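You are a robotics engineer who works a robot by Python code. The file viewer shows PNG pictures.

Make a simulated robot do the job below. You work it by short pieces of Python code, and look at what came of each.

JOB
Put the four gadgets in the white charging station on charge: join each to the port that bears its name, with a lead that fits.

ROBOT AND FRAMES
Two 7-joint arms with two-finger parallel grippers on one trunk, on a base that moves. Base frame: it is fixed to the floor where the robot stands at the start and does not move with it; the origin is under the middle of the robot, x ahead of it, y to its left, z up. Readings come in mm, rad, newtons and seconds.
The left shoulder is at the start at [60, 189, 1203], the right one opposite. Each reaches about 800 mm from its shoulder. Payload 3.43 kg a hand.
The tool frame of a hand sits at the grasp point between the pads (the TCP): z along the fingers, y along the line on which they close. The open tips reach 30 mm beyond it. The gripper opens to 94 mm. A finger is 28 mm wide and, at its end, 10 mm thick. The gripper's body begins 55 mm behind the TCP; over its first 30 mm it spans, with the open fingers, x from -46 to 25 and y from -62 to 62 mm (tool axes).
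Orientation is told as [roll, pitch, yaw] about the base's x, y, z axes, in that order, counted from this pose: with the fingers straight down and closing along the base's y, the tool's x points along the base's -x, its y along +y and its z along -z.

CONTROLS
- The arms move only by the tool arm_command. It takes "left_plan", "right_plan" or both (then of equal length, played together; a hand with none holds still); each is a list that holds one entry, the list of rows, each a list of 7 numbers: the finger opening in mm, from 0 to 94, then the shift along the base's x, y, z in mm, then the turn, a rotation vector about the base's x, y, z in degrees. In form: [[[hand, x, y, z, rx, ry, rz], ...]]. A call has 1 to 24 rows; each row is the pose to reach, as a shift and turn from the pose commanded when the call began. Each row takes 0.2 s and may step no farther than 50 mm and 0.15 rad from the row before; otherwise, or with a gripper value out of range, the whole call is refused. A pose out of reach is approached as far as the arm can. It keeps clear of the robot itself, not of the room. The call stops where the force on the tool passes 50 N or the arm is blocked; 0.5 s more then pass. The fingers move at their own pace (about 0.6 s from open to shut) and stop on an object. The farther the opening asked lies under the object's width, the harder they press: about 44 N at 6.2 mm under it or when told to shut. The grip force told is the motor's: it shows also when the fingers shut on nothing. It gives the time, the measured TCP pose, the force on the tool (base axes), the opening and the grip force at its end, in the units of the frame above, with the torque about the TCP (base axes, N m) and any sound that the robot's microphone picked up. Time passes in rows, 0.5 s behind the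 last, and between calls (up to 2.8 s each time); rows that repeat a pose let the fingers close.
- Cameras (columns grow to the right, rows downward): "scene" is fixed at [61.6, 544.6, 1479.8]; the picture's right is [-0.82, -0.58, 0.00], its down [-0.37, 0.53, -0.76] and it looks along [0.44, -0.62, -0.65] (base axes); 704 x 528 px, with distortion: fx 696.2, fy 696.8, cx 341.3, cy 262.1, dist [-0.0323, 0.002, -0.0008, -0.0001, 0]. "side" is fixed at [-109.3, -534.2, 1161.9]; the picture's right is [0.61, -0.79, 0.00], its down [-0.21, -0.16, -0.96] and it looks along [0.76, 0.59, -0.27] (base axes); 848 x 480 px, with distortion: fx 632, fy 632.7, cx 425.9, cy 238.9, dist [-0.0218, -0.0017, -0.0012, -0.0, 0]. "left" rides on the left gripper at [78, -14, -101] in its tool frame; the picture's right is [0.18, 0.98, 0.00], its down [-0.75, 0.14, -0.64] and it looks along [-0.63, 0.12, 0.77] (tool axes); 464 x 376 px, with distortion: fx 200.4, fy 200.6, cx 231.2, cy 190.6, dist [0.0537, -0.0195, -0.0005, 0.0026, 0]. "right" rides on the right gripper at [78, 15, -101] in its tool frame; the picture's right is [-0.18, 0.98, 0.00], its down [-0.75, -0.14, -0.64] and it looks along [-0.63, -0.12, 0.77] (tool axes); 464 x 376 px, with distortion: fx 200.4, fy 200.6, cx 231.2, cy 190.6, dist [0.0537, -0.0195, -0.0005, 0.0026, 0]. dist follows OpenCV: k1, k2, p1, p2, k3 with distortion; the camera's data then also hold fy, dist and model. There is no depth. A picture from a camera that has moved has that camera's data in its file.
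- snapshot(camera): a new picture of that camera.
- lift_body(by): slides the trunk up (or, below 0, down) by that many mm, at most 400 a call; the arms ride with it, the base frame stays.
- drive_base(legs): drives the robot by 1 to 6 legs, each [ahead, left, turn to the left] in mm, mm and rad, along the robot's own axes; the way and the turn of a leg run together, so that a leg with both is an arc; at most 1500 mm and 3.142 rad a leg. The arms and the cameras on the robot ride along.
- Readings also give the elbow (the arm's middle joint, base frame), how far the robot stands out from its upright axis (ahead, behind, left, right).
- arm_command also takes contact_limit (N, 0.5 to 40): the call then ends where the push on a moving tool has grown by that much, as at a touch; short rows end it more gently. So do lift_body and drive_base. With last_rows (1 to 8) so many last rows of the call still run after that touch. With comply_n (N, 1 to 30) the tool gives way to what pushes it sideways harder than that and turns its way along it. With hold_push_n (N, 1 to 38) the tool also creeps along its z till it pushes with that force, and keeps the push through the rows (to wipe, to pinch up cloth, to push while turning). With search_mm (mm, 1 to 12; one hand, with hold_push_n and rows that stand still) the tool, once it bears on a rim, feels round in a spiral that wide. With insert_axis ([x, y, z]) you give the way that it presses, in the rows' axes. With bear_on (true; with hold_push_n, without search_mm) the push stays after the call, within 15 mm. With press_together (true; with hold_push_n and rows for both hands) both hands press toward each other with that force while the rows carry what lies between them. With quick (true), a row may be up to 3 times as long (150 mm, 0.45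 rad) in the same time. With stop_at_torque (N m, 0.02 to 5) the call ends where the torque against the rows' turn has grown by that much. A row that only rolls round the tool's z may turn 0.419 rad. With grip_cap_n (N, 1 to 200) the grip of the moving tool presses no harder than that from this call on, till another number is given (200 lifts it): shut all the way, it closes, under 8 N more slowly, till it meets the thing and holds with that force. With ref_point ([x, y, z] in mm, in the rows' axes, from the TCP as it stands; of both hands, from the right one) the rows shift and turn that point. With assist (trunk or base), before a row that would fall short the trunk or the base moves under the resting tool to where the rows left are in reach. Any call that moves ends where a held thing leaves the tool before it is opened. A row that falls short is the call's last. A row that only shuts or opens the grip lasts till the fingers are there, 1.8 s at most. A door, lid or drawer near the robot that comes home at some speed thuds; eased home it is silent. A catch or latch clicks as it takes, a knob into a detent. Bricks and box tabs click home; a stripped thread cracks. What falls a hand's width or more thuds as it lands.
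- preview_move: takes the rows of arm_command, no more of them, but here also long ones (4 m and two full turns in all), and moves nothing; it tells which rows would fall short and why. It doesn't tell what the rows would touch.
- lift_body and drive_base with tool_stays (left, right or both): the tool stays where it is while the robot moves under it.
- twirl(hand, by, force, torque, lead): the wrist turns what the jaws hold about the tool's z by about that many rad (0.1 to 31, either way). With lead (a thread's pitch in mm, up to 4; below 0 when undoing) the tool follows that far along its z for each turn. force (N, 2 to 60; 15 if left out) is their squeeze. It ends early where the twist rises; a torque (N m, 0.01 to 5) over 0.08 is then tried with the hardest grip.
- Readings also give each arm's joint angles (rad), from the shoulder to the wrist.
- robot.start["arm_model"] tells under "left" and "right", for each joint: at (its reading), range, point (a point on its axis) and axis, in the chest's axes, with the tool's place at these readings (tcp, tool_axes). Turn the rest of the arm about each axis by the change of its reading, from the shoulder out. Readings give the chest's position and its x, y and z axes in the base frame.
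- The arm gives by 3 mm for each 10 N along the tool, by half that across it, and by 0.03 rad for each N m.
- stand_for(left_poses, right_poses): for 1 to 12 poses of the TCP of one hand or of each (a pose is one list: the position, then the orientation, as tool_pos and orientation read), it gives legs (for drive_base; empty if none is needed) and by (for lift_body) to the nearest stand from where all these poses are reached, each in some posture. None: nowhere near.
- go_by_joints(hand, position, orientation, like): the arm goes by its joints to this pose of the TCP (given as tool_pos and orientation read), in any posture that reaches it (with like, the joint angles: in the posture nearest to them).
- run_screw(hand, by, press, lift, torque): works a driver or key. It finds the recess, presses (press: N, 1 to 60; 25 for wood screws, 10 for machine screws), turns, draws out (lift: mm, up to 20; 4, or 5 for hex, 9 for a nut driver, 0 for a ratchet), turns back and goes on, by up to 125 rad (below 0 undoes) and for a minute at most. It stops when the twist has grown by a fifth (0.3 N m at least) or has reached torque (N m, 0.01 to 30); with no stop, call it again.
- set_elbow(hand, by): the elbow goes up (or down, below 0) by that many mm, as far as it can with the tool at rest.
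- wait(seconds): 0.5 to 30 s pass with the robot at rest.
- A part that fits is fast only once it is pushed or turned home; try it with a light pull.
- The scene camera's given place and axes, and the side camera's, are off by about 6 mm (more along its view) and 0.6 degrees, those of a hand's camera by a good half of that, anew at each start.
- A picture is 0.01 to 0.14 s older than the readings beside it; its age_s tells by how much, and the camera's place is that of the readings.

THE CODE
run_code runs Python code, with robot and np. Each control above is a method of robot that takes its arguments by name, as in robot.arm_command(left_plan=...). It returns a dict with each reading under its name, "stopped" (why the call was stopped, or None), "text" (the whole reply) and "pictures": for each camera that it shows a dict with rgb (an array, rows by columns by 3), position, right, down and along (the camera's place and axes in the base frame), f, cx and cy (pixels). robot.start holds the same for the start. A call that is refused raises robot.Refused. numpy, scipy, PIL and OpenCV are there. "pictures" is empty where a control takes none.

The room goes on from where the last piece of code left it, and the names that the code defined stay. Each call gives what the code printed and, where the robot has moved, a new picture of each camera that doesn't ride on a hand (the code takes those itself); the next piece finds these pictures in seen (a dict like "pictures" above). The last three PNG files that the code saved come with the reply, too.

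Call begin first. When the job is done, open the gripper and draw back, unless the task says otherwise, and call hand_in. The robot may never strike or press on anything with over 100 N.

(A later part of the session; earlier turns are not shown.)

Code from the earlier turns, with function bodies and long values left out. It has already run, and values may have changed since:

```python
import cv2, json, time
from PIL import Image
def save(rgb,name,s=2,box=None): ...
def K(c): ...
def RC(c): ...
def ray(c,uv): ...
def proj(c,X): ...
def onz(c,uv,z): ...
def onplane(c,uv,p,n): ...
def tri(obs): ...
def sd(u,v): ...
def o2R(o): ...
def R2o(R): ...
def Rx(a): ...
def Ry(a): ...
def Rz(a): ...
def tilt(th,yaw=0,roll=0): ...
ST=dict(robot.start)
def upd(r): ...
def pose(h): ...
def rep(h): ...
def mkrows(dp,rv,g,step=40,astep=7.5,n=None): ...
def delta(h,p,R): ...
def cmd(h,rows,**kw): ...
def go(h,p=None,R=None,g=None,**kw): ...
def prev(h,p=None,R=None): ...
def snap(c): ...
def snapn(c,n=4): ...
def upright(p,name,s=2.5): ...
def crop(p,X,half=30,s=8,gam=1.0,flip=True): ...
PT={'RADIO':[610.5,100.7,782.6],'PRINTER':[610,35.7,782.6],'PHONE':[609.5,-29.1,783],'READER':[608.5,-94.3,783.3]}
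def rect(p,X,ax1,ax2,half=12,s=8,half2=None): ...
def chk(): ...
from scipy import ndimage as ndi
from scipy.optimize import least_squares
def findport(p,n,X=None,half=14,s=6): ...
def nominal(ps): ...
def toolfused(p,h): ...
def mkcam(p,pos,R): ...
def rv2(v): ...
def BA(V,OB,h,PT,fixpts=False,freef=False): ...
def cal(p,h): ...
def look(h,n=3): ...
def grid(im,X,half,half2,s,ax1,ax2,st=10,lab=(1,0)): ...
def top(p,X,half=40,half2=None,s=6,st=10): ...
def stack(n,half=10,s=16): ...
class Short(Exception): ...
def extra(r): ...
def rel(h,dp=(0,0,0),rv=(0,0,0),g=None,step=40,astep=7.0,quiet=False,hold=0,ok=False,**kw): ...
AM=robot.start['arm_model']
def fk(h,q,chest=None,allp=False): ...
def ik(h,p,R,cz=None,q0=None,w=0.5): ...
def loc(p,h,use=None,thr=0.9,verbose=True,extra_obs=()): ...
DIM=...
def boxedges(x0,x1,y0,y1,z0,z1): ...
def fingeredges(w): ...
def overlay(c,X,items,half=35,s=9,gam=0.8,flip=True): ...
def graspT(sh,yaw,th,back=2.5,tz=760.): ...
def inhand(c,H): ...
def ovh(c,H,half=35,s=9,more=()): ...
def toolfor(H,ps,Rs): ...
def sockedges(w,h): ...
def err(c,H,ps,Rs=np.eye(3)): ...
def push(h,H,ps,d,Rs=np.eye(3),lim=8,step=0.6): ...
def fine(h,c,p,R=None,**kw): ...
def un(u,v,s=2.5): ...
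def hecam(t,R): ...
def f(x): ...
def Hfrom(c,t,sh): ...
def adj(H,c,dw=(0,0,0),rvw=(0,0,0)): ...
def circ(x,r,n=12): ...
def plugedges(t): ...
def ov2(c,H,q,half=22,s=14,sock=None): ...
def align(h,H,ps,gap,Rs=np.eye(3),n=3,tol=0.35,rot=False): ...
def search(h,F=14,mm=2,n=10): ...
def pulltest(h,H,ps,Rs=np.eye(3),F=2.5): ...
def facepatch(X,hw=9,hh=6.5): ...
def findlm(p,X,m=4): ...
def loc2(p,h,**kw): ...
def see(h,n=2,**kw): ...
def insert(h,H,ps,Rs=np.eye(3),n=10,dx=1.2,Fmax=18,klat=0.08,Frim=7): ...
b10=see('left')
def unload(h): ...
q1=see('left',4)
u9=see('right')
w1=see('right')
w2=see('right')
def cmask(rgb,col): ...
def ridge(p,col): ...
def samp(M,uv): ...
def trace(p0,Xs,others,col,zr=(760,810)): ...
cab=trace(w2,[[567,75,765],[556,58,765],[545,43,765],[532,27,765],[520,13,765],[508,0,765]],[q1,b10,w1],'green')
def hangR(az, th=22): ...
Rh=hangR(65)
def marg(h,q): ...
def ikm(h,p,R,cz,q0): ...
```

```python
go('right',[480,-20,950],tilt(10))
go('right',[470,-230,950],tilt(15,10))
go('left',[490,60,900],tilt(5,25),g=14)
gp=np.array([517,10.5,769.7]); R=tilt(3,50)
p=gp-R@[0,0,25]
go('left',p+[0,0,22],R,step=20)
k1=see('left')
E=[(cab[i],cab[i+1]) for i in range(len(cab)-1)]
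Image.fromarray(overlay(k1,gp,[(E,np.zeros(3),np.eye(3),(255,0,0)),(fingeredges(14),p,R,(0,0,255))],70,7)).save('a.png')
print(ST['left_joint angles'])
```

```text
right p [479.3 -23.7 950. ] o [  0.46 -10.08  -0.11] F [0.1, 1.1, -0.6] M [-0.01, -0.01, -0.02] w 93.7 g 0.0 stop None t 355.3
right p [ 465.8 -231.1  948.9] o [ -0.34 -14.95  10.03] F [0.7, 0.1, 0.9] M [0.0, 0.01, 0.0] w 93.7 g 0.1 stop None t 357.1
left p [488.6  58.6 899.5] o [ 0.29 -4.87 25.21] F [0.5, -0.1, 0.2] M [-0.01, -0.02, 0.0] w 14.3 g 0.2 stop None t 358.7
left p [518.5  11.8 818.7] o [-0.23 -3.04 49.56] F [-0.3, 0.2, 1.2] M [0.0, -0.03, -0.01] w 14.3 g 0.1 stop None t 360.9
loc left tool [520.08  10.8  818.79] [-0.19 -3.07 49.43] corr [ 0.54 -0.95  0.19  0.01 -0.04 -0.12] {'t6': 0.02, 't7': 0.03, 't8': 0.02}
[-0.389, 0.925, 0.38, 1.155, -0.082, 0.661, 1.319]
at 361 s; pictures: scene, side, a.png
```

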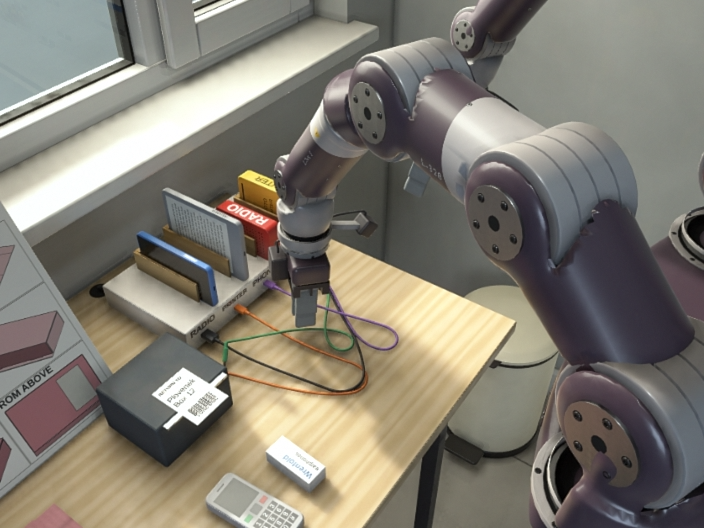

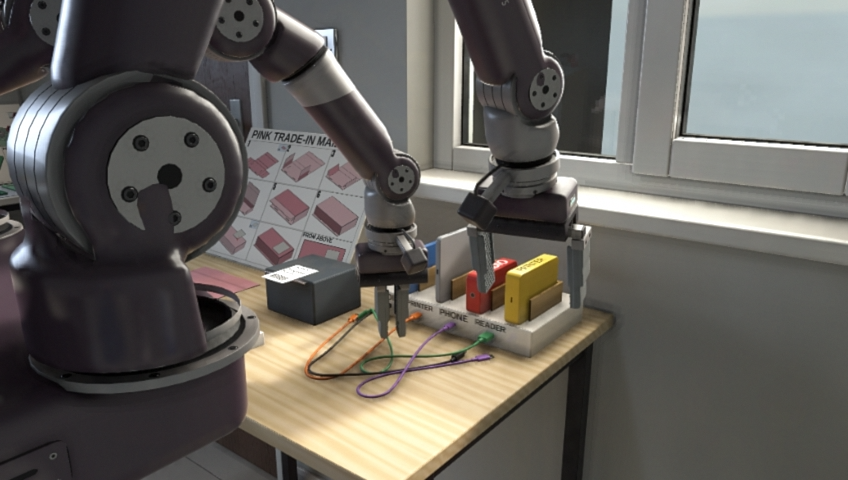

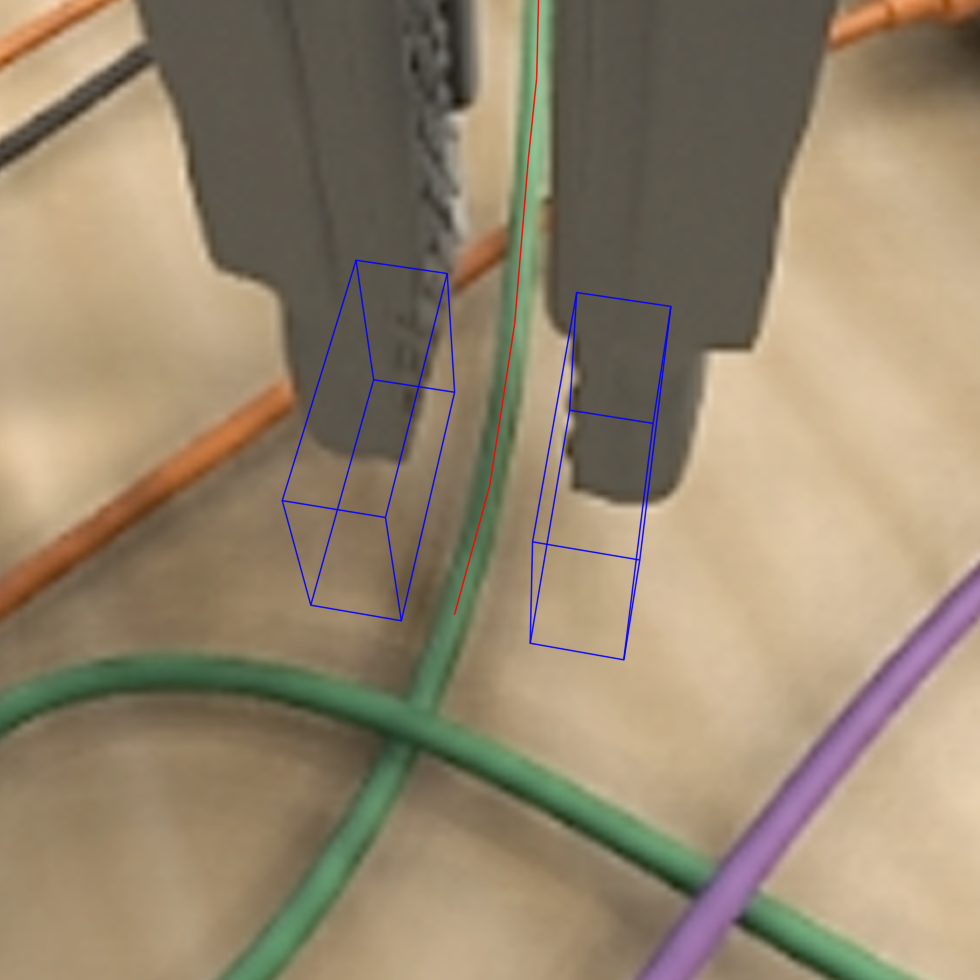

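```python
fine('left',k1,p+[0,0,-1.0],R,step=4,contact_limit=4,ok=True)
rel('left',g=0,hold=2)
rel('left',[0,0,50],step=8)
k2=see('left')
rel('left',[-10,0,50],step=8)
k3=see('left'); k4=look('right')
Image.fromarray(np.hstack([cv2.resize(p_['rgb'][::-1,::-1][120:],None,fx=1.7,fy=1.7,interpolation=cv2.INTER_CUBIC) for p_ in (k2,k3)])).save('a.png')
```

```text
left p [516.4  10.2 792.4] o [ 0.06 -3.04 50.53] F [-0.2, -0.9, 0.2] M [0.0, -0.02, -0.01] w 14.3 g 0.1 stop None t 362.7
left p [516.4  10.2 792.6] o [ 0.06 -3.04 50.53] F [-0.4, -0.5, -0.1] M [0.0, -0.03, 0.01] w 1.8 g 44.4 stop None t 363.7
left p [516.2   9.4 842.1] o [ 0.06 -3.04 50.53] F [0.8, 0.3, -0.3] M [0.0, 0.01, 0.0] w 1.8 g 44.1 stop None t 365.6
loc left tool [516.02   9.81 841.2 ] [ 0.15 -3.08 50.49] corr [ 0.26 -0.39 -0.39  0.07  0.05 -0.04] {'radio': 0.02, 't3': 0.03, 't4': 0.03, 't5': 0.02, 't6': 0.01, 't7': 0.05, 't8': 0.02, 't9': 0.02}
left p [503.3  10.4 891.6] o [ 0.06 -3.04 50.53] F [0.2, 0.4, -0.5] M [0.0, 0.01, 0.02] w 1.8 g 44.0 stop None t 367.5
loc left tool [504.12   9.27 891.98] [-0.1  -3.23 50.46] corr [-0.08 -0.36  0.06  0.06 -0.23 -0.11] {'reader': 0.19, 'radio': 0.23, 't2': 0.05, 't4': 0.09, 't5': 0.03, 't6': 0.12, 't7': 0.02, 't8': 0.05, 't9': 0.04, 't10': 0.05, 't11': 0.07}
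at 369 s; pictures: scene, side, a.png
```

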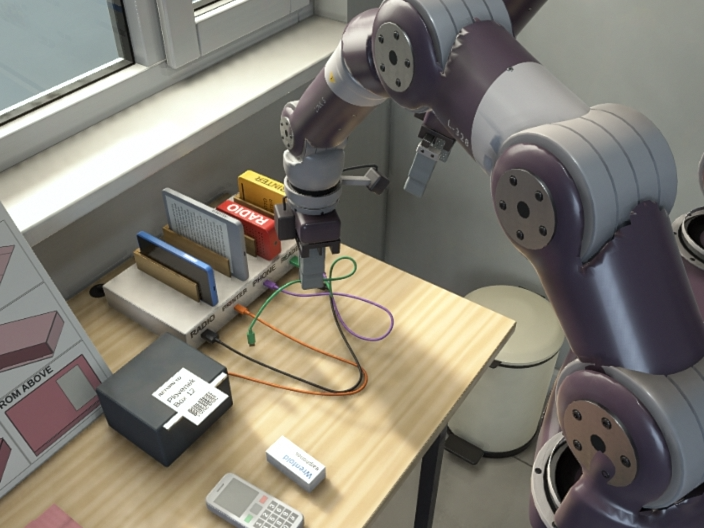

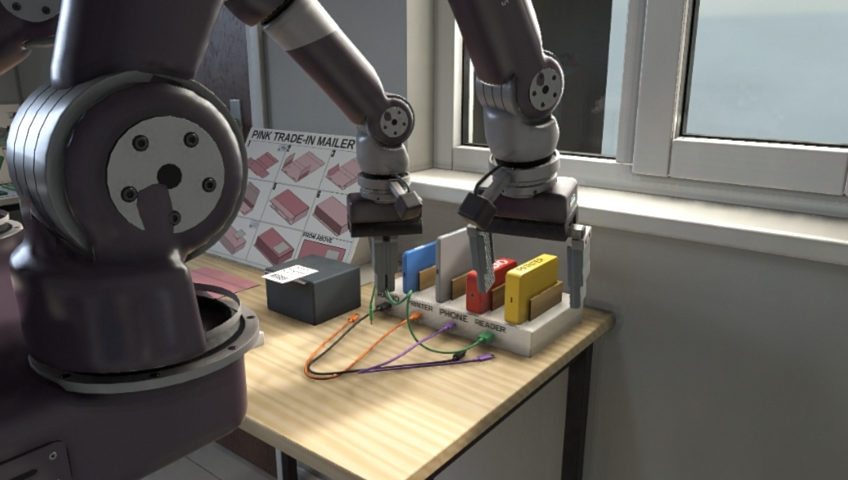

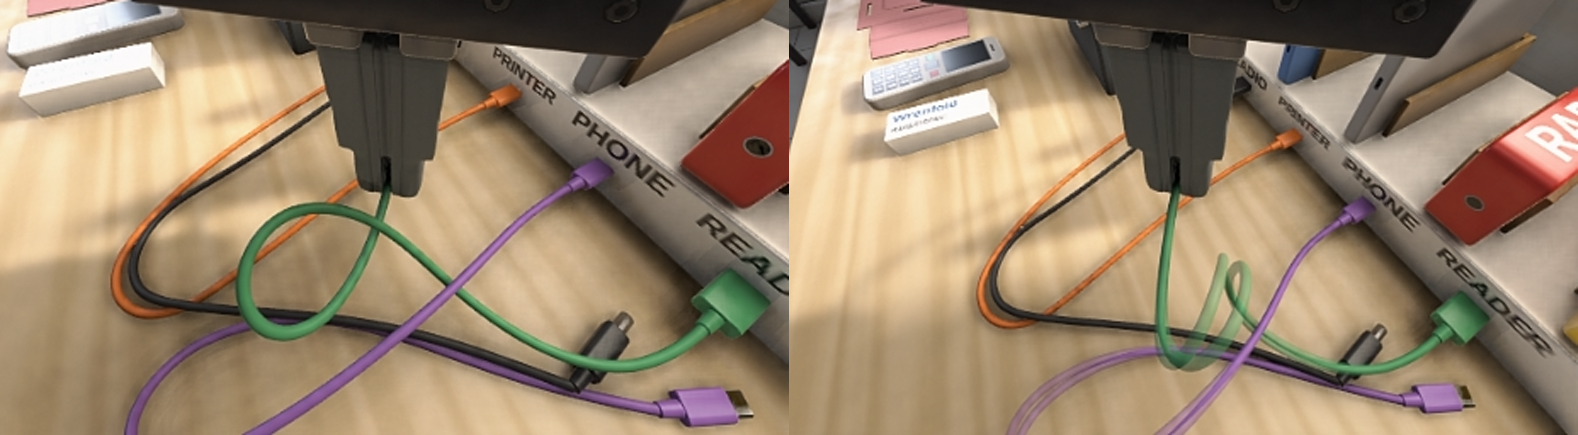

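```python
go('left',[480,20,920],tilt(5,0),step=10,astep=5,contact_limit=4)
k2=look('left',1)
go('left',[470,35,965],Ry(-10)@tilt(0,-60),step=10,astep=5,contact_limit=4)
upd(robot.wait(seconds=2)); print(ST['left_joint angles'],ST['left_wrist_force'])
k3=look('left',1)
Image.fromarray(np.hstack([cv2.resize(p_['rgb'][::-1,::-1][120:],None,fx=1.7,fy=1.7,interpolation=cv2.INTER_CUBIC) for p_ in (k2,k3)])).save('a.png')
```

```text
left p [480.7  17.8 922.6] o [-0.29 -4.87 -0.29] F [-0.3, 0.1, -0.1] M [-0.01, -0.01, 0.04] w 1.8 g 43.6 stop None t 371.8
left p [469.4  35.9 963.4] o [  8.82  -5.21 -60.05] F [0.9, -0.1, -1.5] M [-0.02, -0.01, 0.03] w 1.8 g 44.2 stop None t 375.4
[-0.389, 0.368, 0.429, 1.609, -0.122, 0.571, -0.555] [-0.4, -0.6, -0.3]
at 378 s; pictures: scene, side, a.png
```

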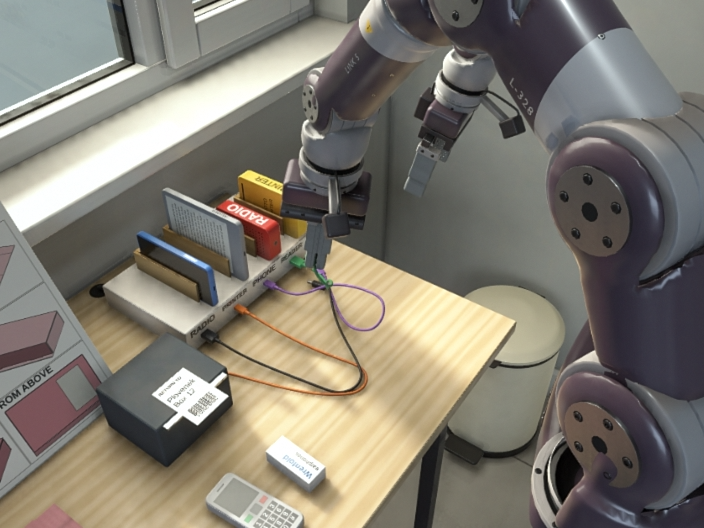

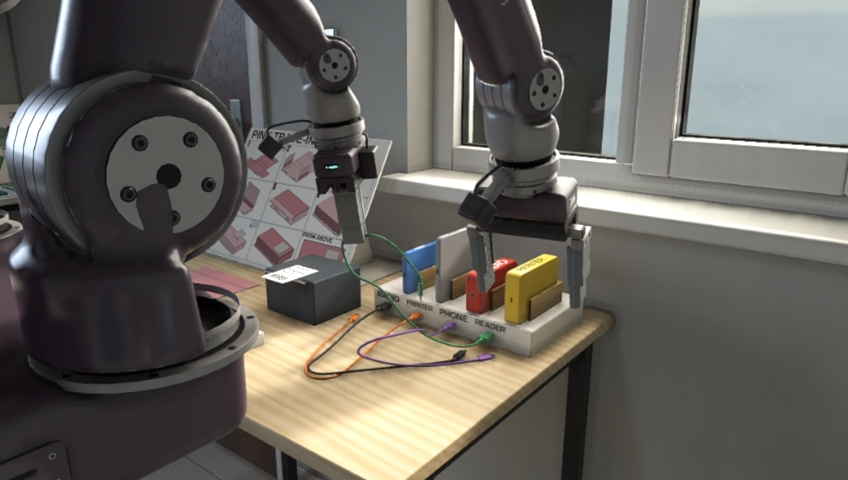

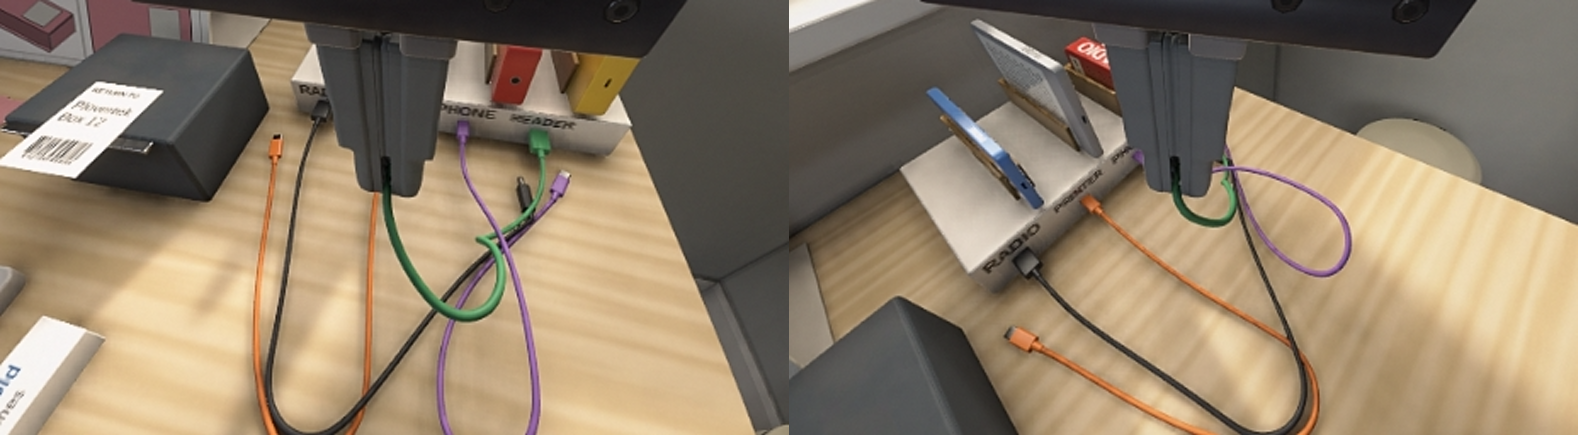

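```python
save(seen['side']['rgb'],'a.png',5,(330,210,520,370))
print(tri([(seen['side'],(421,290)),(seen['scene'],(328,283))]))
def simj(h,q1,n=8):
    q0=np.array(ST[h+'_joint angles'])
    for t in np.linspace(0,1,n+1):
        p,R=fk(h,q0+(q1-q0)*t); print('  tip',p+R@[0,0,30],'cam',p+R@[90,0,-105])
Rh=hangR(50,32); ph=np.array([430,-160,915.])
q,e,m=ikm('right',ph,Rh,None,[-0.2,0.3,0.8,1.0,2.0,0.7,0.4]); print(q,e,m,ST['chest position'],ST['right_joint angles'])
simj('right',q)
```

```text
(array([502.96, -36.24, 854.8 ]), [[-10.9, 12.9], [-4.8, -15.5]])
[0.38 0.13 1.15 1.64 1.74 0.96 0.27] 0.001006570994046807 0.0031485697519507694 [2.3, -0.6, 1108.1] [0.145, 0.269, 0.494, 1.789, 0.222, 0.347, -0.518]
  tip [ 473.55 -231.97  920.29] cam [ 353.31 -252.24 1027.32]
  tip [ 446.81 -218.41  902.19] cam [ 334.79 -224.92 1019.37]
  tip [ 425.81 -200.15  889.77] cam [ 326.23 -197.59 1017.84]
  tip [ 412.04 -179.77  882.85] cam [ 327.49 -174.02 1021.21]
  tip [ 406.21 -160.13  880.81] cam [ 337.18 -157.45 1027.62]
  tip [ 408.17 -144.08  882.67] cam [ 352.89 -150.27 1035.09]
  tip [ 416.85 -134.21  887.21] cam [ 371.48 -153.75 1041.75]
  tip [ 430.41 -132.57  893.1 ] cam [ 389.46 -167.93 1046.07]
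  tip [ 446.35 -140.51  899.1 ] cam [ 403.42 -191.68 1046.97]
at 378 s; pictures: a.png
```

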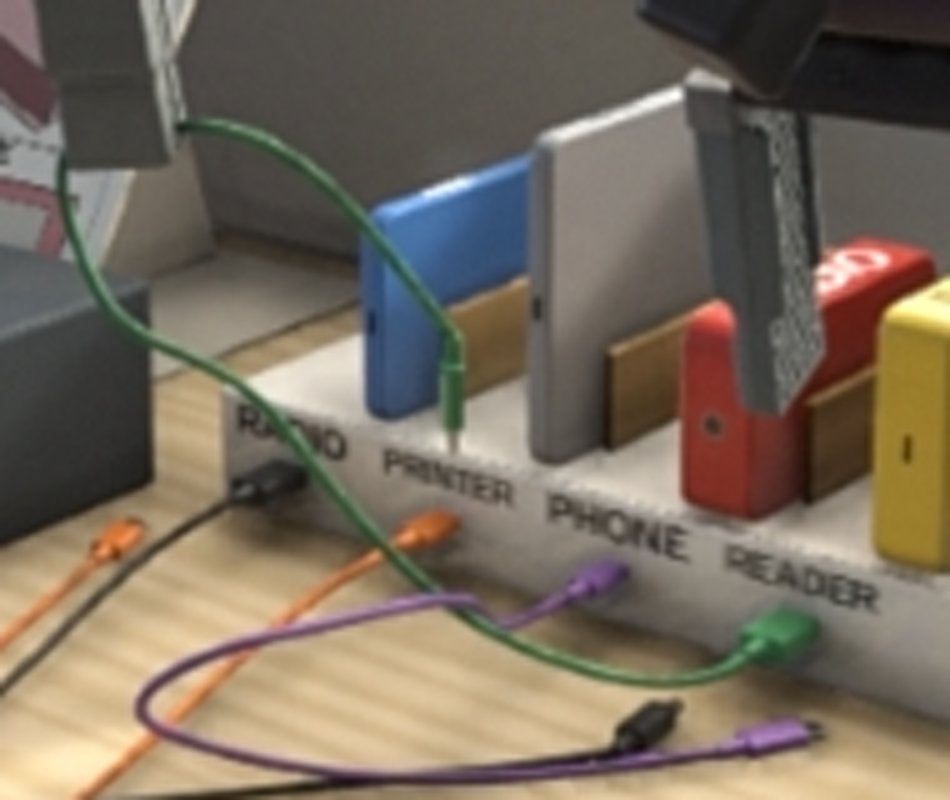

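```python
Rh=hangR(40,32); ph=np.array([440,-120,905.])
q,e,m=ikm('right',ph,Rh,None,[-0.2,0.3,0.8,1.0,2.0,0.7,0.4]); print(q,e,m)
r=upd(robot.go_by_joints(hand='right',position=ph.tolist(),orientation=R2o(Rh).tolist(),like=q.tolist())); print(extra(r)); rep('right'); print(ST['right_joint angles'])
rel('right',g=50)
h1=see('right',1); save(h1['rgb'],'a.png',2.5)
```

```text
[0.17 0.12 1.17 1.73 2.2  0.93 0.12] 0.001050970622743324 0.027284309054502076
[]
right p [ 438.8 -120.2  905.1] o [  -0.34   57.81 -140.55] F [0.4, -0.3, -0.3] M [0.03, -0.03, -0.01] w 93.7 g 0.1 stop None t 380.3
[0.171, 0.136, 1.091, 1.796, 2.213, 0.939, 0.112]
right p [ 438.5 -120.   904.9] o [  -0.46   57.81 -140.32] F [-0.3, -0.3, 0.5] M [-0.03, 0.0, -0.01] w 49.5 g 0.1 stop None t 381.0
loc right tool [ 441.59 -120.62  905.86] [   0.21   58.05 -140.02] corr [ 2.02 -0.66  0.49 -0.06 -0.37 -0.15] {'printer': 0.06, 'reader': 0.05, 'radio': 0.22}
at 381 s; pictures: scene, side, a.png
```

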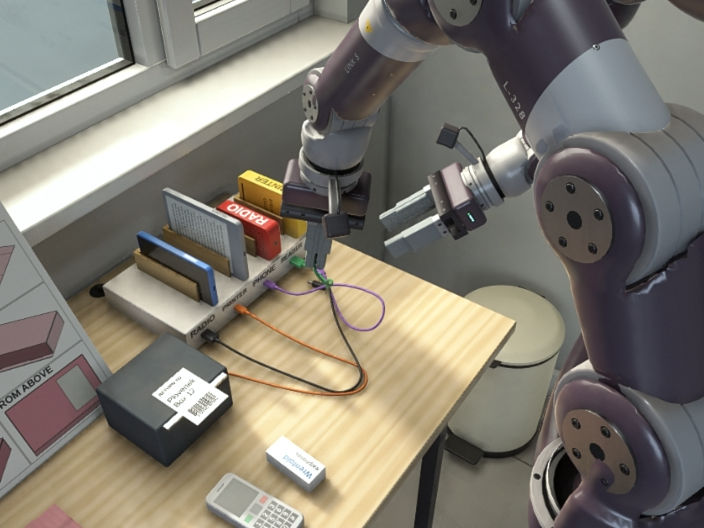

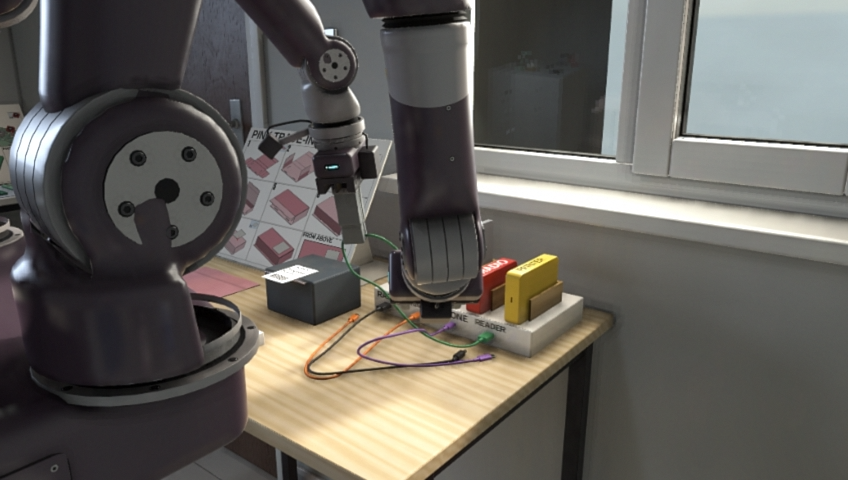

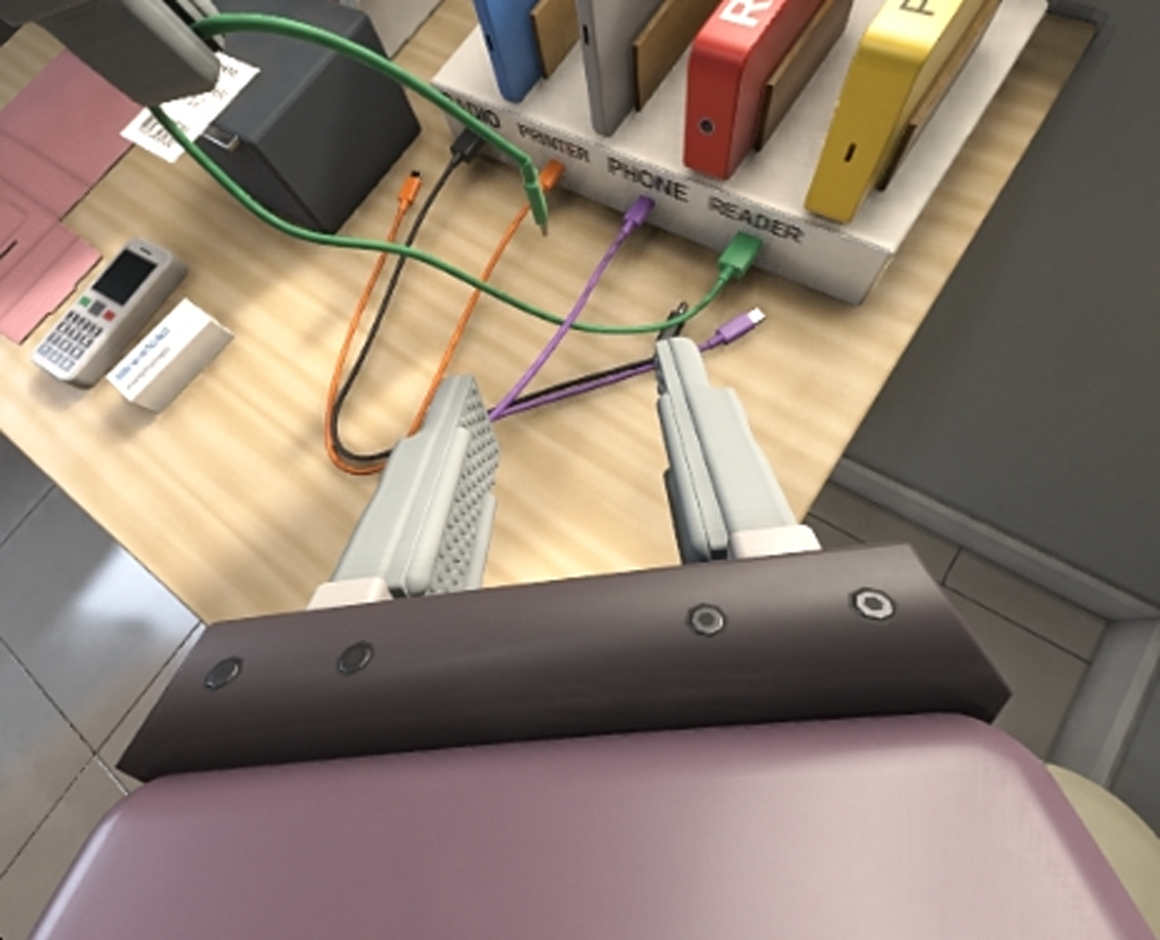

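```python
r=upd(robot.lift_body(by=-55,tool_stays='both')); print(extra(r),ST['chest position'],ST['left_joint angles'],ST['right_joint angles'])
upd(robot.wait(seconds=2))
h1=see('right',1)
go('right',[440,-60,890],hangR(32,32),step=15); print(ST['right_joint angles'])
h2=see('right',2)
go('right',[490,-115,885],hangR(58,32),step=15); print(ST['right_joint angles'])
h3=see('right',2)
Image.fromarray(np.hstack([cv2.resize(p_['rgb'][:200,100:370],None,fx=2.2,fy=2.2,interpolation=cv2.INTER_CUBIC) for p_ in (h1,h2,h3)])).save('a.png')
```

```text
[] [1.2, -0.1, 1049.2] [-0.387, 0.326, 0.283, 1.642, -0.099, 0.723, -0.583] [0.173, -0.01, 0.981, 1.922, 2.124, 0.862, 0.253]
loc right tool [ 441.58 -121.04  905.93] [   0.25   58.09 -140.  ] corr [ 1.91 -0.68  0.36 -0.05 -0.42 -0.17] {'printer': 0.06, 'reader': 0.06, 'radio': 0.26}
right p [439.1 -58.9 888.9] o [   0.97   57.75 -147.31] F [0.4, 0.4, -0.1] M [-0.02, -0.03, -0.01] w 49.5 g 0.1 stop None t 386.1
[-0.168, -0.065, 1.115, 1.885, 2.695, 0.826, 0.093]
loc right tool [441.42 -58.86 889.99] [   1.34   58.08 -147.04] corr [ 1.33  0.33  0.88 -0.06 -0.29 -0.08] {'printer': 0.05, 'reader': 0.09, 'radio': 0.17, 't0': 0.06, 't2': 0.03, 't8': 0.03, 't10': 0.12, 't11': 0.1}
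right p [ 490.7 -116.1  885.8] o [  -0.46   58.61 -122.33] F [-0.2, -0.3, -0.6] M [0.0, 0.02, 0.02] w 49.5 g 0.1 stop None t 388.3
[0.22, 0.335, 0.82, 1.602, 1.653, 0.941, 0.456]
loc right tool [ 492.71 -115.92  886.29] [   0.27   58.76 -121.7 ] corr [ 2.15  0.16  0.07 -0.02 -0.44  0.  ] {'printer': 0.05, 'reader': 0.07, 'radio': 0.23}
at 388 s; pictures: scene, side, a.png
```

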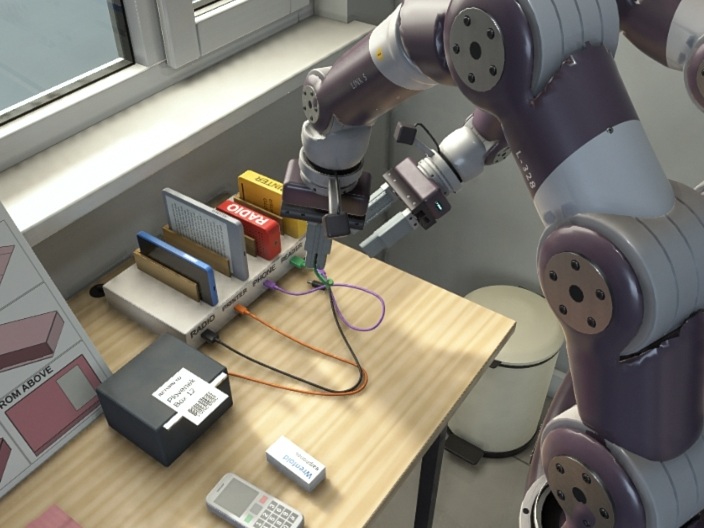

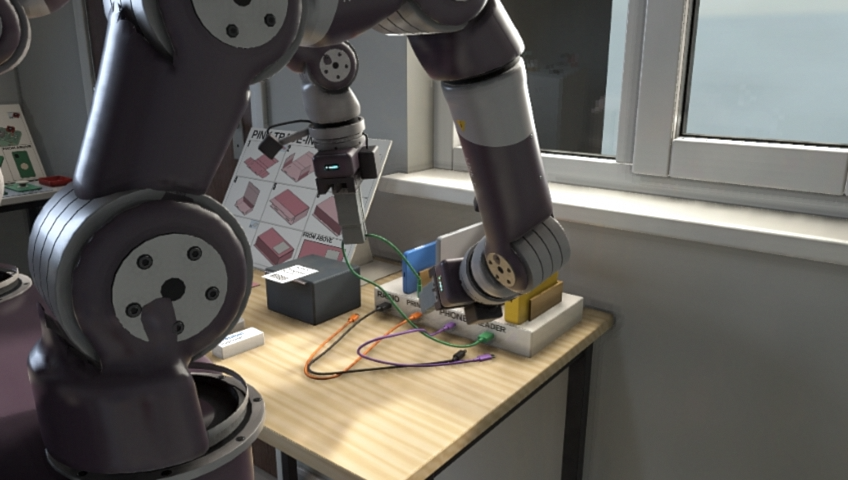

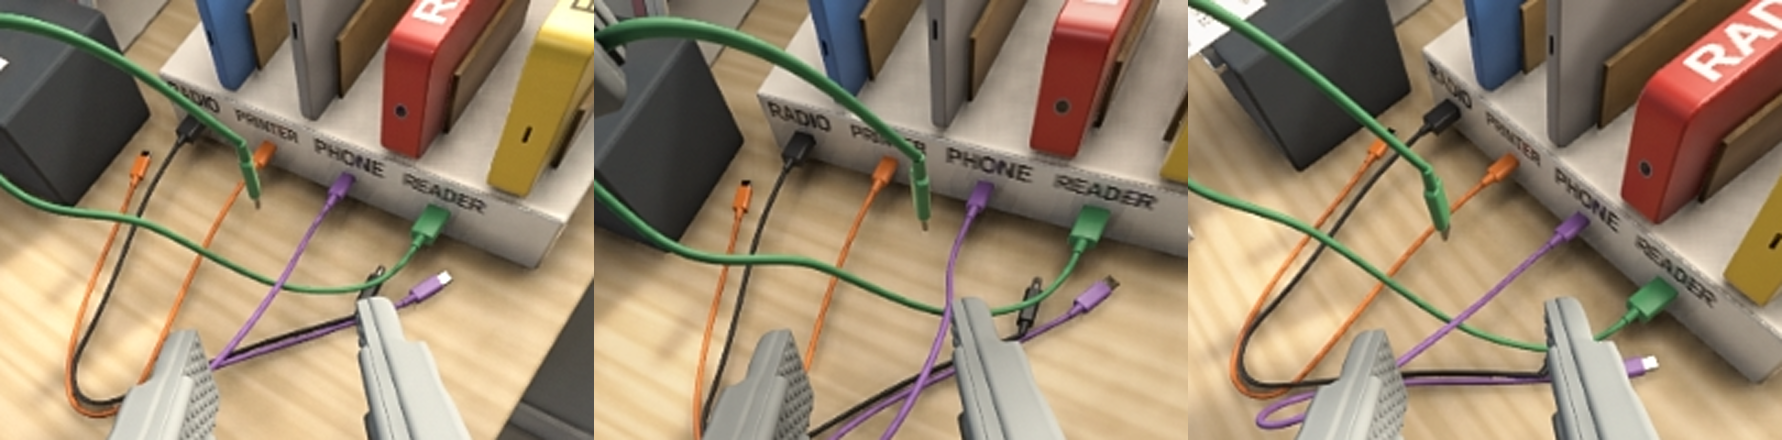

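```python
def secpts(w,t,r,n=5):
    P_=[]
    for (sy,sz,a0) in [(1,1,0),(-1,1,90),(-1,-1,180),(1,-1,270)]:
        for a in np.radians(a0+np.linspace(0,90,n)): P_.append([sy*(w/2-r)+r*np.cos(a),sz*(t/2-r)+r*np.sin(a)])
    return np.array(P_)
def parts(t):
    d=DIM[t]; s=secpts(d['bw'],d['bt'],d.get('r',2.0)); body=np.vstack([np.c_[np.full(len(s),x),s] for x in (0,-d['bl'])])
    s1=secpts(5.4,5.4,2.7); s2=secpts(4.6,4.6,2.3)
    rel_=np.vstack([np.c_[np.full(len(s1),-d['bl']),s1],np.c_[np.full(len(s2),-d['bl']-8),s2]])
    return [body,rel_]
from scipy.spatial import ConvexHull
def sdist(c,P3,G):
    uv=proj(c,P3); eq=ConvexHull(uv).equations; return (G@eq[:,:2].T+eq[:,2]).max(1)
def fitplug(views,t,col,p0,R0_,sig=(5,5,5,30,8,8),verbose=True,occl=None,mfun=None):
    PS=parts(t); data=[]
    for c in views:
        uv=proj(c,p0+np.vstack(PS)@R0_.T); lo=np.floor(uv.min(0)-6).astype(int); hi=np.ceil(uv.max(0)+6).astype(int)
        G=np.mgrid[max(lo[0],0):min(hi[0],463),max(lo[1],0):min(hi[1],375)].reshape(2,-1).T
        M=(mfun or cmask)(c['rgb'],col); data.append((c,G.astype(float),M[G[:,1],G[:,0]]))
    def f(x):
        R=R0_@rv2(x[3:6]); p=p0+x[:3]; r=[]
        for i,(c,G,m) in enumerate(data):
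            Gs=G+x[7+2*i:9+2*i]
            d=np.min([sdist(c,p+P_@R.T,Gs) for P_ in PS],0)-x[6]
            j=proj(c,p+R@[-DIM[t]['bl']-8,0,0]); a=proj(c,p)-j; a/=np.linalg.norm(a)
            w=np.clip(((Gs-j)@a)/2-0.5,0,1)*(1/(1+np.exp((d-3.5)*2)))
            r.append(w*(1/(1+np.exp(np.clip(d/0.45,-30,30)))-m)/0.35)
        return np.concatenate(r+[x[:6]/np.array(sig),[x[6]/0.3],x[7:]/0.3])
    s=least_squares(f,np.zeros(7+2*len(views)),loss='soft_l1',diff_step=None,x_scale='jac')
    p,R=p0+s.x[:3],R0_@rv2(s.x[3:6])
    if verbose: print('fit p',p,'axis',R[:,0],'wide az',np.degrees(np.arctan2(R[1,1],R[0,1])),'wide',R[:,1],'cost %.1f'%s.cost,'grow %.2f'%s.x[6],s.x[7:])
    return p,R,s.cost
def hangP(az): # plug frame: x down, y (width) along azimuth az
    x=np.array([0,0,-1.]); y=Rz(az)@[1,0,0]; return np.array([x,y,np.cross(x,y)]).T
p0,res=tri([(h1,(100+255/2.2,196/2.2)),(h2,(100+(924-594)/2.2,218/2.2)),(h3,(100+(1443-1188)/2.2,228/2.2))]); print(p0,res)
for az in (20,45,70):
    pp,PR,cost=fitplug([h1,h2,h3],'C','green',p0,hangP(az))
Image.fromarray(np.hstack([overlay(c,pp+[0,0,8],[(plugedges('C'),pp,PR,(255,0,0))],25,10,flip=False) for c in (h1,h2,h3)])).save('a.png')
```

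```text
[535.72 -27.14 848.37] [[0.2, 0.3], [0.0, 0.1], [-0.1, -0.5]]
fit p [537.85 -25.12 850.76] axis [ 0.05  0.02 -1.  ] wide az 42.5463471902526 wide [0.74 0.68 0.05] cost 33.8 grow -0.52 [ 0.03  0.06  0.06  0.18 -0.02 -0.33]
fit p [537.85 -25.12 850.76] axis [ 0.05  0.02 -1.  ] wide az 42.57911179583634 wide [0.74 0.68 0.05] cost 33.5 grow -0.52 [ 0.03  0.06  0.06  0.18 -0.02 -0.33]
fit p [537.85 -25.12 850.76] axis [ 0.05  0.02 -1.  ] wide az 42.60768562539273 wide [0.74 0.68 0.05] cost 33.9 grow -0.52 [ 0.03  0.06  0.06  0.18 -0.02 -0.33]
at 388 s; pictures: a.png
```

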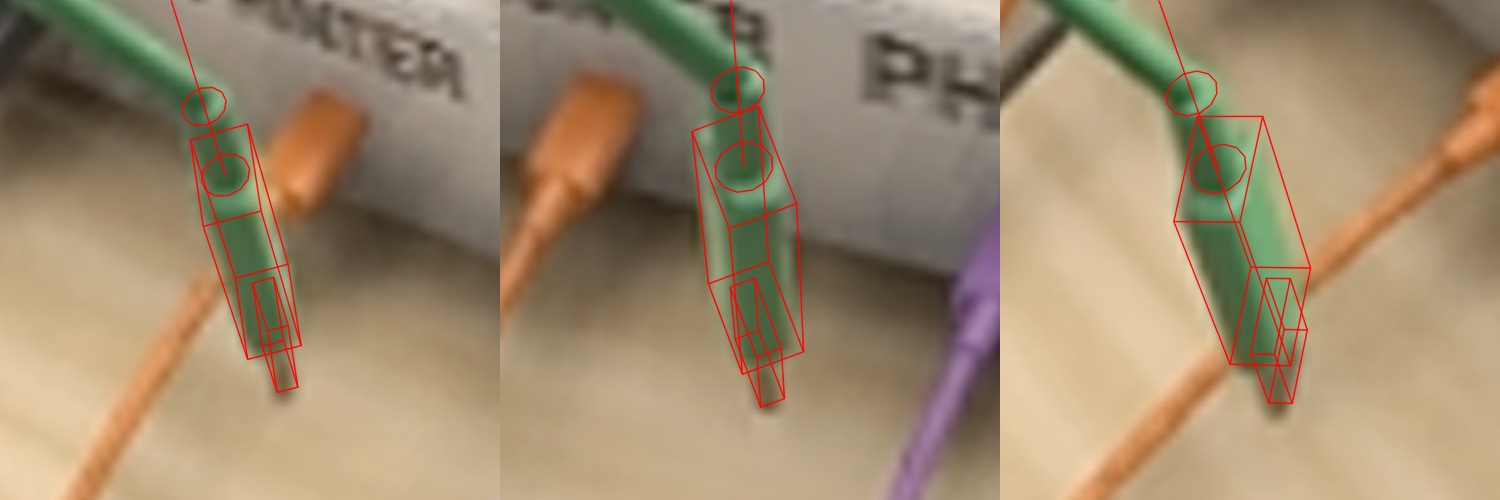

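```python
def Hflat(t,th,back=3.5,lat=2.0):
    c_,s_=np.cos(np.radians(th)),np.sin(np.radians(th)); a=np.array([-c_,0,s_]); n=np.array([s_,0,c_])
    return dict(t=t,p=np.array([-14,0,30.])+back*a-lat*n,R=np.array([a,n,np.cross(a,n)]).T)
TH=32; H=Hflat('C',TH); az=43
pp=np.array([537.2,-25.4,850.2]); PR=hangP(az)
p,R=toolfor(H,pp,PR); print(p,np.abs(R-hangR(az,TH)).max())
hd=Rz(az)@[1,0,0]
fine('right',h3,p-hd*35,R,g=26,step=15)
h4=see('right',2)
fine('right',h4,p-hd*15,R,step=8)
h5=see('right',2)
fine('right',h5,p,R,step=6)
h6=see('right',2)
Image.fromarray(np.hstack([overlay(c,pp+[0,0,8],[(plugedges('C'),pp,PR,(255,0,0)),(fingeredges(26),*c['tool'],(0,0,255))],35,7,flip=False) for c in (h4,h5,h6)])).save('a.png')
```

```text
[525.48 -36.33 881.47] 0.0
right p [500.5 -60.2 880.4] o [  -0.69   57.7  -137.57] F [0.0, 0.3, -0.6] M [-0.02, 0.01, 0.03] w 25.8 g 0.0 stop None t 389.6
loc right tool [501.6  -59.4  880.53] [   0.37   58.2  -136.71] corr [ 1.36  0.77 -0.13 -0.12 -0.77 -0.07] {'printer': 0.03, 'phone': 0.16, 'reader': 0.25, 'radio': 0.03}
right p [512.4 -48.8 883.4] o [  -0.86   57.7  -137.62] F [0.3, -0.3, 0.4] M [0.02, 0.04, -0.04] w 25.8 g 0.1 stop None t 390.8
loc right tool [514.15 -48.92 884.46] [  -0.79   57.82 -137.47] corr [ 1.62 -0.15  0.49  0.04 -0.13  0.12] {'printer': 0.02, 'reader': 0.08, 'radio': 0.28, 't11': 0.06}
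right p [523.9 -33.1 880.5] o [  -0.8    57.58 -137.57] F [0.6, -0.6, 0.0] M [0.02, 0.0, 0.0] w 25.8 g 0.1 stop None t 391.9
loc right tool [525.51 -33.61 881.09] [  -0.71   57.69 -137.52] corr [ 1.85 -0.28  0.29 -0.04 -0.07 -0.01] {'printer': 0.14, 'phone': 0.17, 'reader': 0.41, 'radio': 0.13, 't8': 0.03, 't10': 0.14, 't11': 0.19}
at 392 s; pictures: scene, side, a.png
```

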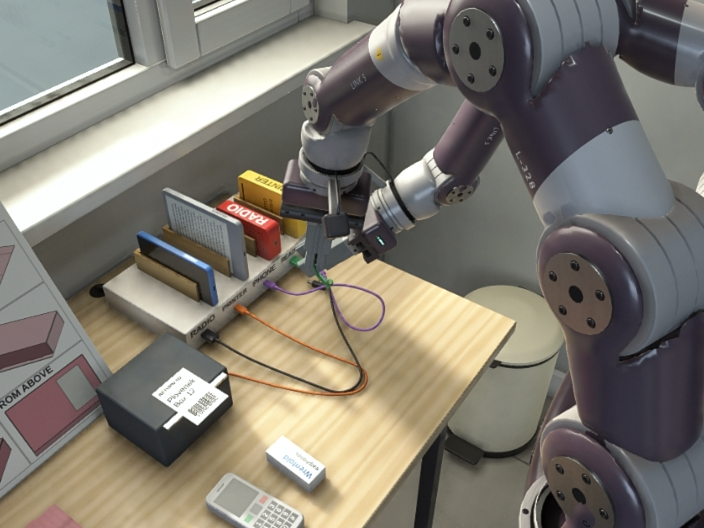

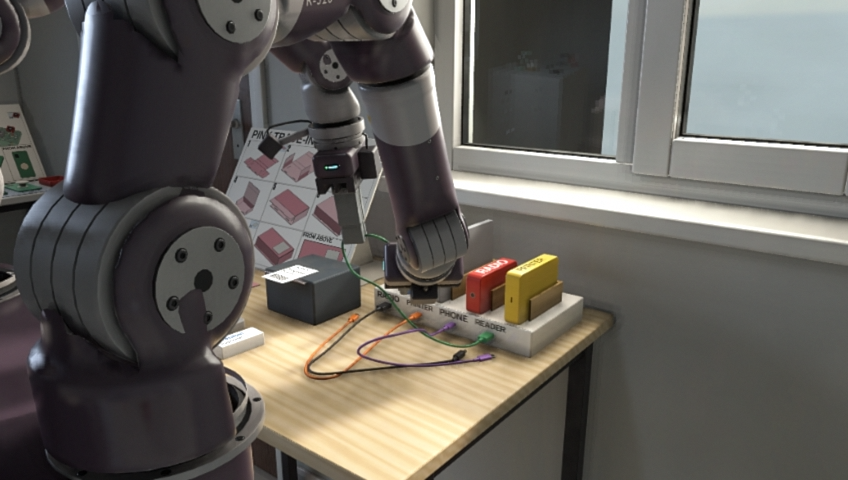

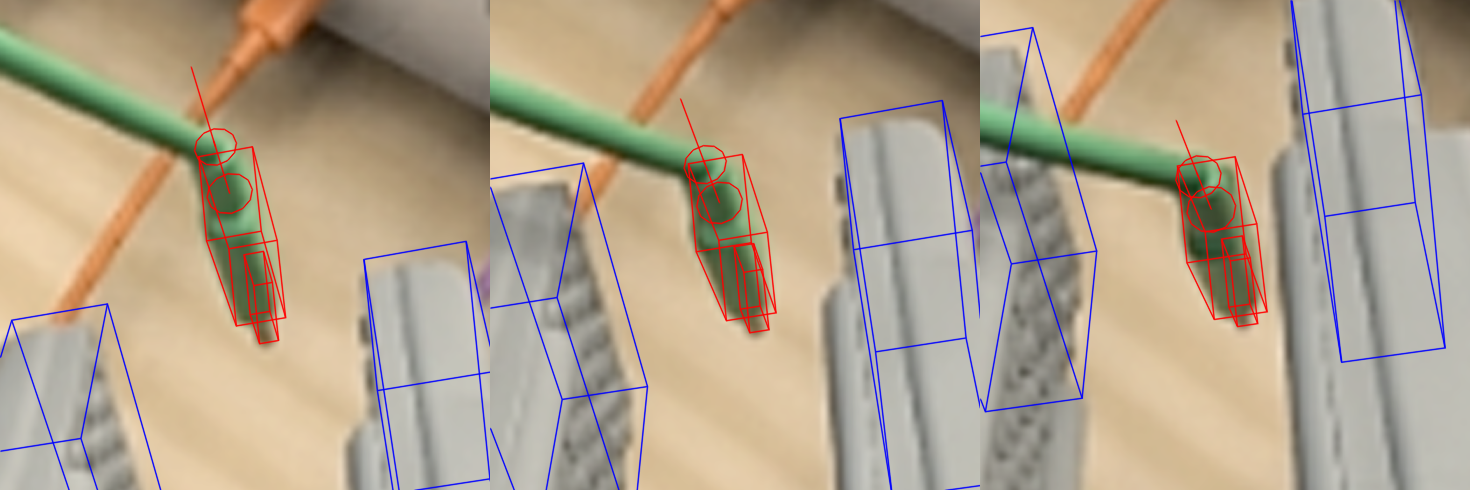

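```python
fine('right',h6,p+[-0.5,0.5,0],R,g=16,step=6)
h7=see('right',1)
rel('right',g=9,hold=3)
h8=see('right',1)
rel('right',g=0,hold=3)
h9=see('right',1)
Image.fromarray(np.hstack([ovh(c,H,35,7)[::-1,::-1] for c in (h7,h8,h9)])).save('a.png')
```

```text
right p [522.9 -35.9 881. ] o [   0.17   58.1  -137.28] F [0.4, -0.1, 0.0] M [-0.01, -0.02, 0.03] w 15.8 g 0.0 stop None t 392.6
loc right tool [524.25 -36.37 881.3 ] [   0.3    58.24 -137.02] corr [ 0.95 -0.06  0.22  0.07 -0.15  0.15] {'printer': 0.03, 'reader': 0.1, 'radio': 0.35, 't10': 0.09, 't11': 0.08}
right p [523.3 -35.8 880.5] o [  -0.11   58.04 -137.34] F [-0.3, 0.5, -0.3] M [0.0, -0.01, 0.0] w 8.7 g 0.8 stop None t 394.3
loc right tool [524.69 -36.33 880.84] [   0.04   58.15 -137.18] corr [ 1.43 -0.52  0.32  0.09 -0.15  0.13] {'printer': 0.03, 'reader': 0.1, 'radio': 0.31, 't10': 0.11, 't11': 0.09}
right p [522.4 -36.4 878.8] o [  -0.11   58.04 -137.45] F [0.1, 0.1, 0.3] M [0.06, -0.02, -0.01] w 4.6 g 44.2 stop None t 395.5
loc right tool [524.77 -36.98 881.  ] [   0.03   58.1  -137.24] corr [ 0.93 -0.25  1.51 -0.02 -0.16  0.05] {'printer': 0.03, 'reader': 0.09, 'radio': 0.37, 't11': 0.07}
at 396 s; pictures: scene, side, a.png
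```

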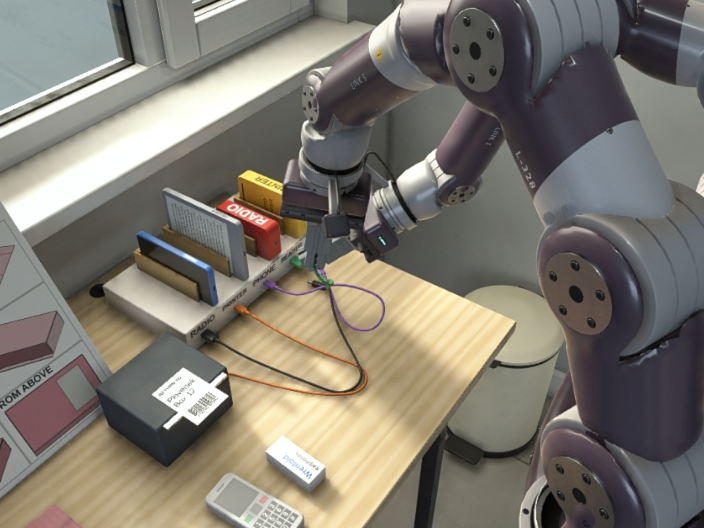

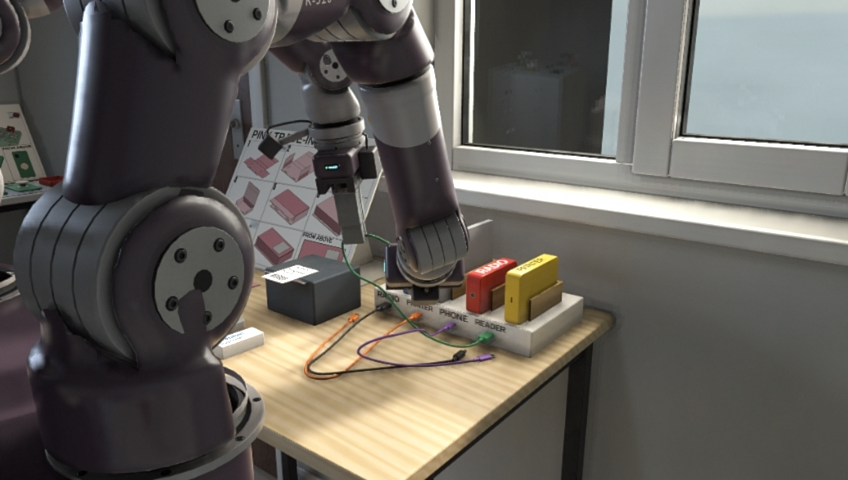

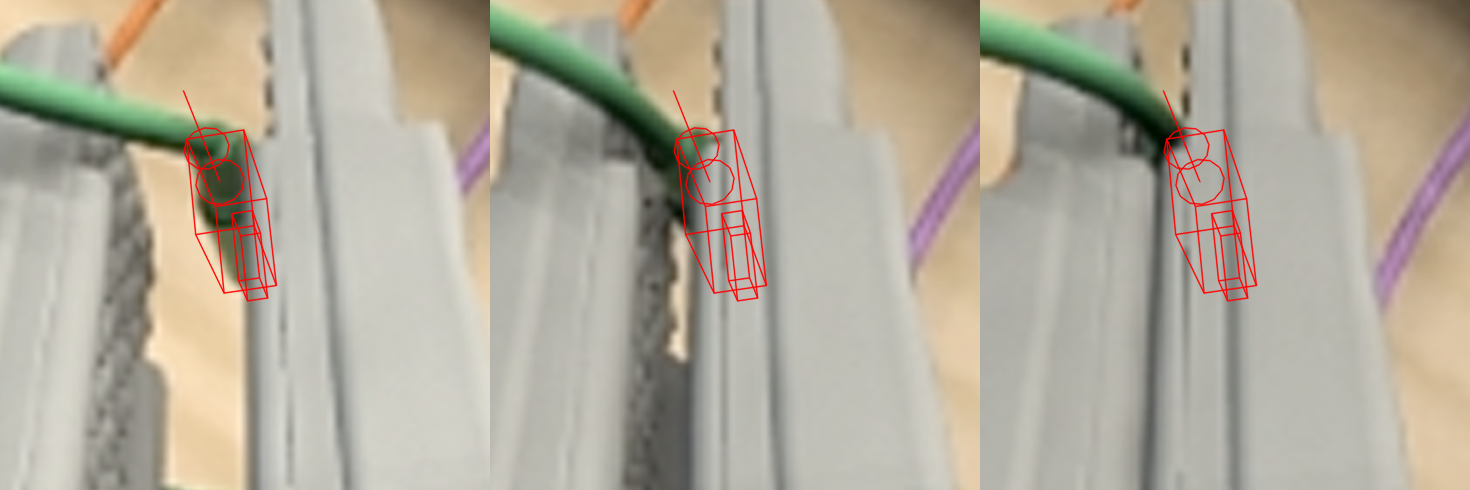

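```python
rel('left',g=30,hold=2)
rel('left',[-5,10,40],step=12)
go('left',[460,190,990],tilt(20,-50),g=94)
Rf=tilt(TH); pf=np.array([530,-20,900.])
q,e,m=ikm('right',pf,Rf,None,[-0.3,0.3,0.8,1.3,-0.4,0.4,0.7]); print(q,e,m,ST['right_joint angles'])
simj('right',q)
```

```text
left p [470.7  36.4 963.9] o [  8.65  -5.16 -59.99] F [0.9, -0.4, 0.2] M [0.0, -0.01, 0.04] w 29.9 g 0.1 stop None t 396.5
left p [ 463.7   46.  1002.5] o [  8.65  -5.27 -59.99] F [0.3, 0.8, -0.6] M [0.0, 0.01, -0.02] w 29.9 g 0.1 stop None t 397.8
left p [460.8 190.6 991. ] o [  0.17 -19.71 -50.36] F [1.6, 0.4, 0.5] M [-0.01, -0.03, 0.02] w 93.4 g 0.1 stop None t 399.7
[-0.43  0.24  0.82  1.36 -0.82  0.31  1.17] 0.00014184868900071125 0.5496314201723789 [-0.105, 0.267, 0.934, 1.559, 2.279, 0.73, 0.34]
  tip [540.47 -17.23 864.98] cam [ 491.21  -62.53 1012.79]
  tip [497.52  18.17 851.02] cam [ 465.34  -19.31 1005.57]
  tip [458.59  27.66 834.05] cam [434.33   9.3  993.42]
  tip [433.78  16.87 818.64] cam [404.6   22.68 978.13]
  tip [428.59  -4.91 809.39] cam [381.74  22.79 962.23]
  tip [443.2  -27.12 809.85] cam [369.49  13.68 948.51]
  tip [472.99 -40.44 821.65] cam [369.16   0.39 939.46]
  tip [510.13 -38.72 844.15] cam [379.64 -12.12 936.83]
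  tip [545.9  -20.   874.56] cam [398.03 -20.   941.35]
at 400 s; pictures: scene, side
```

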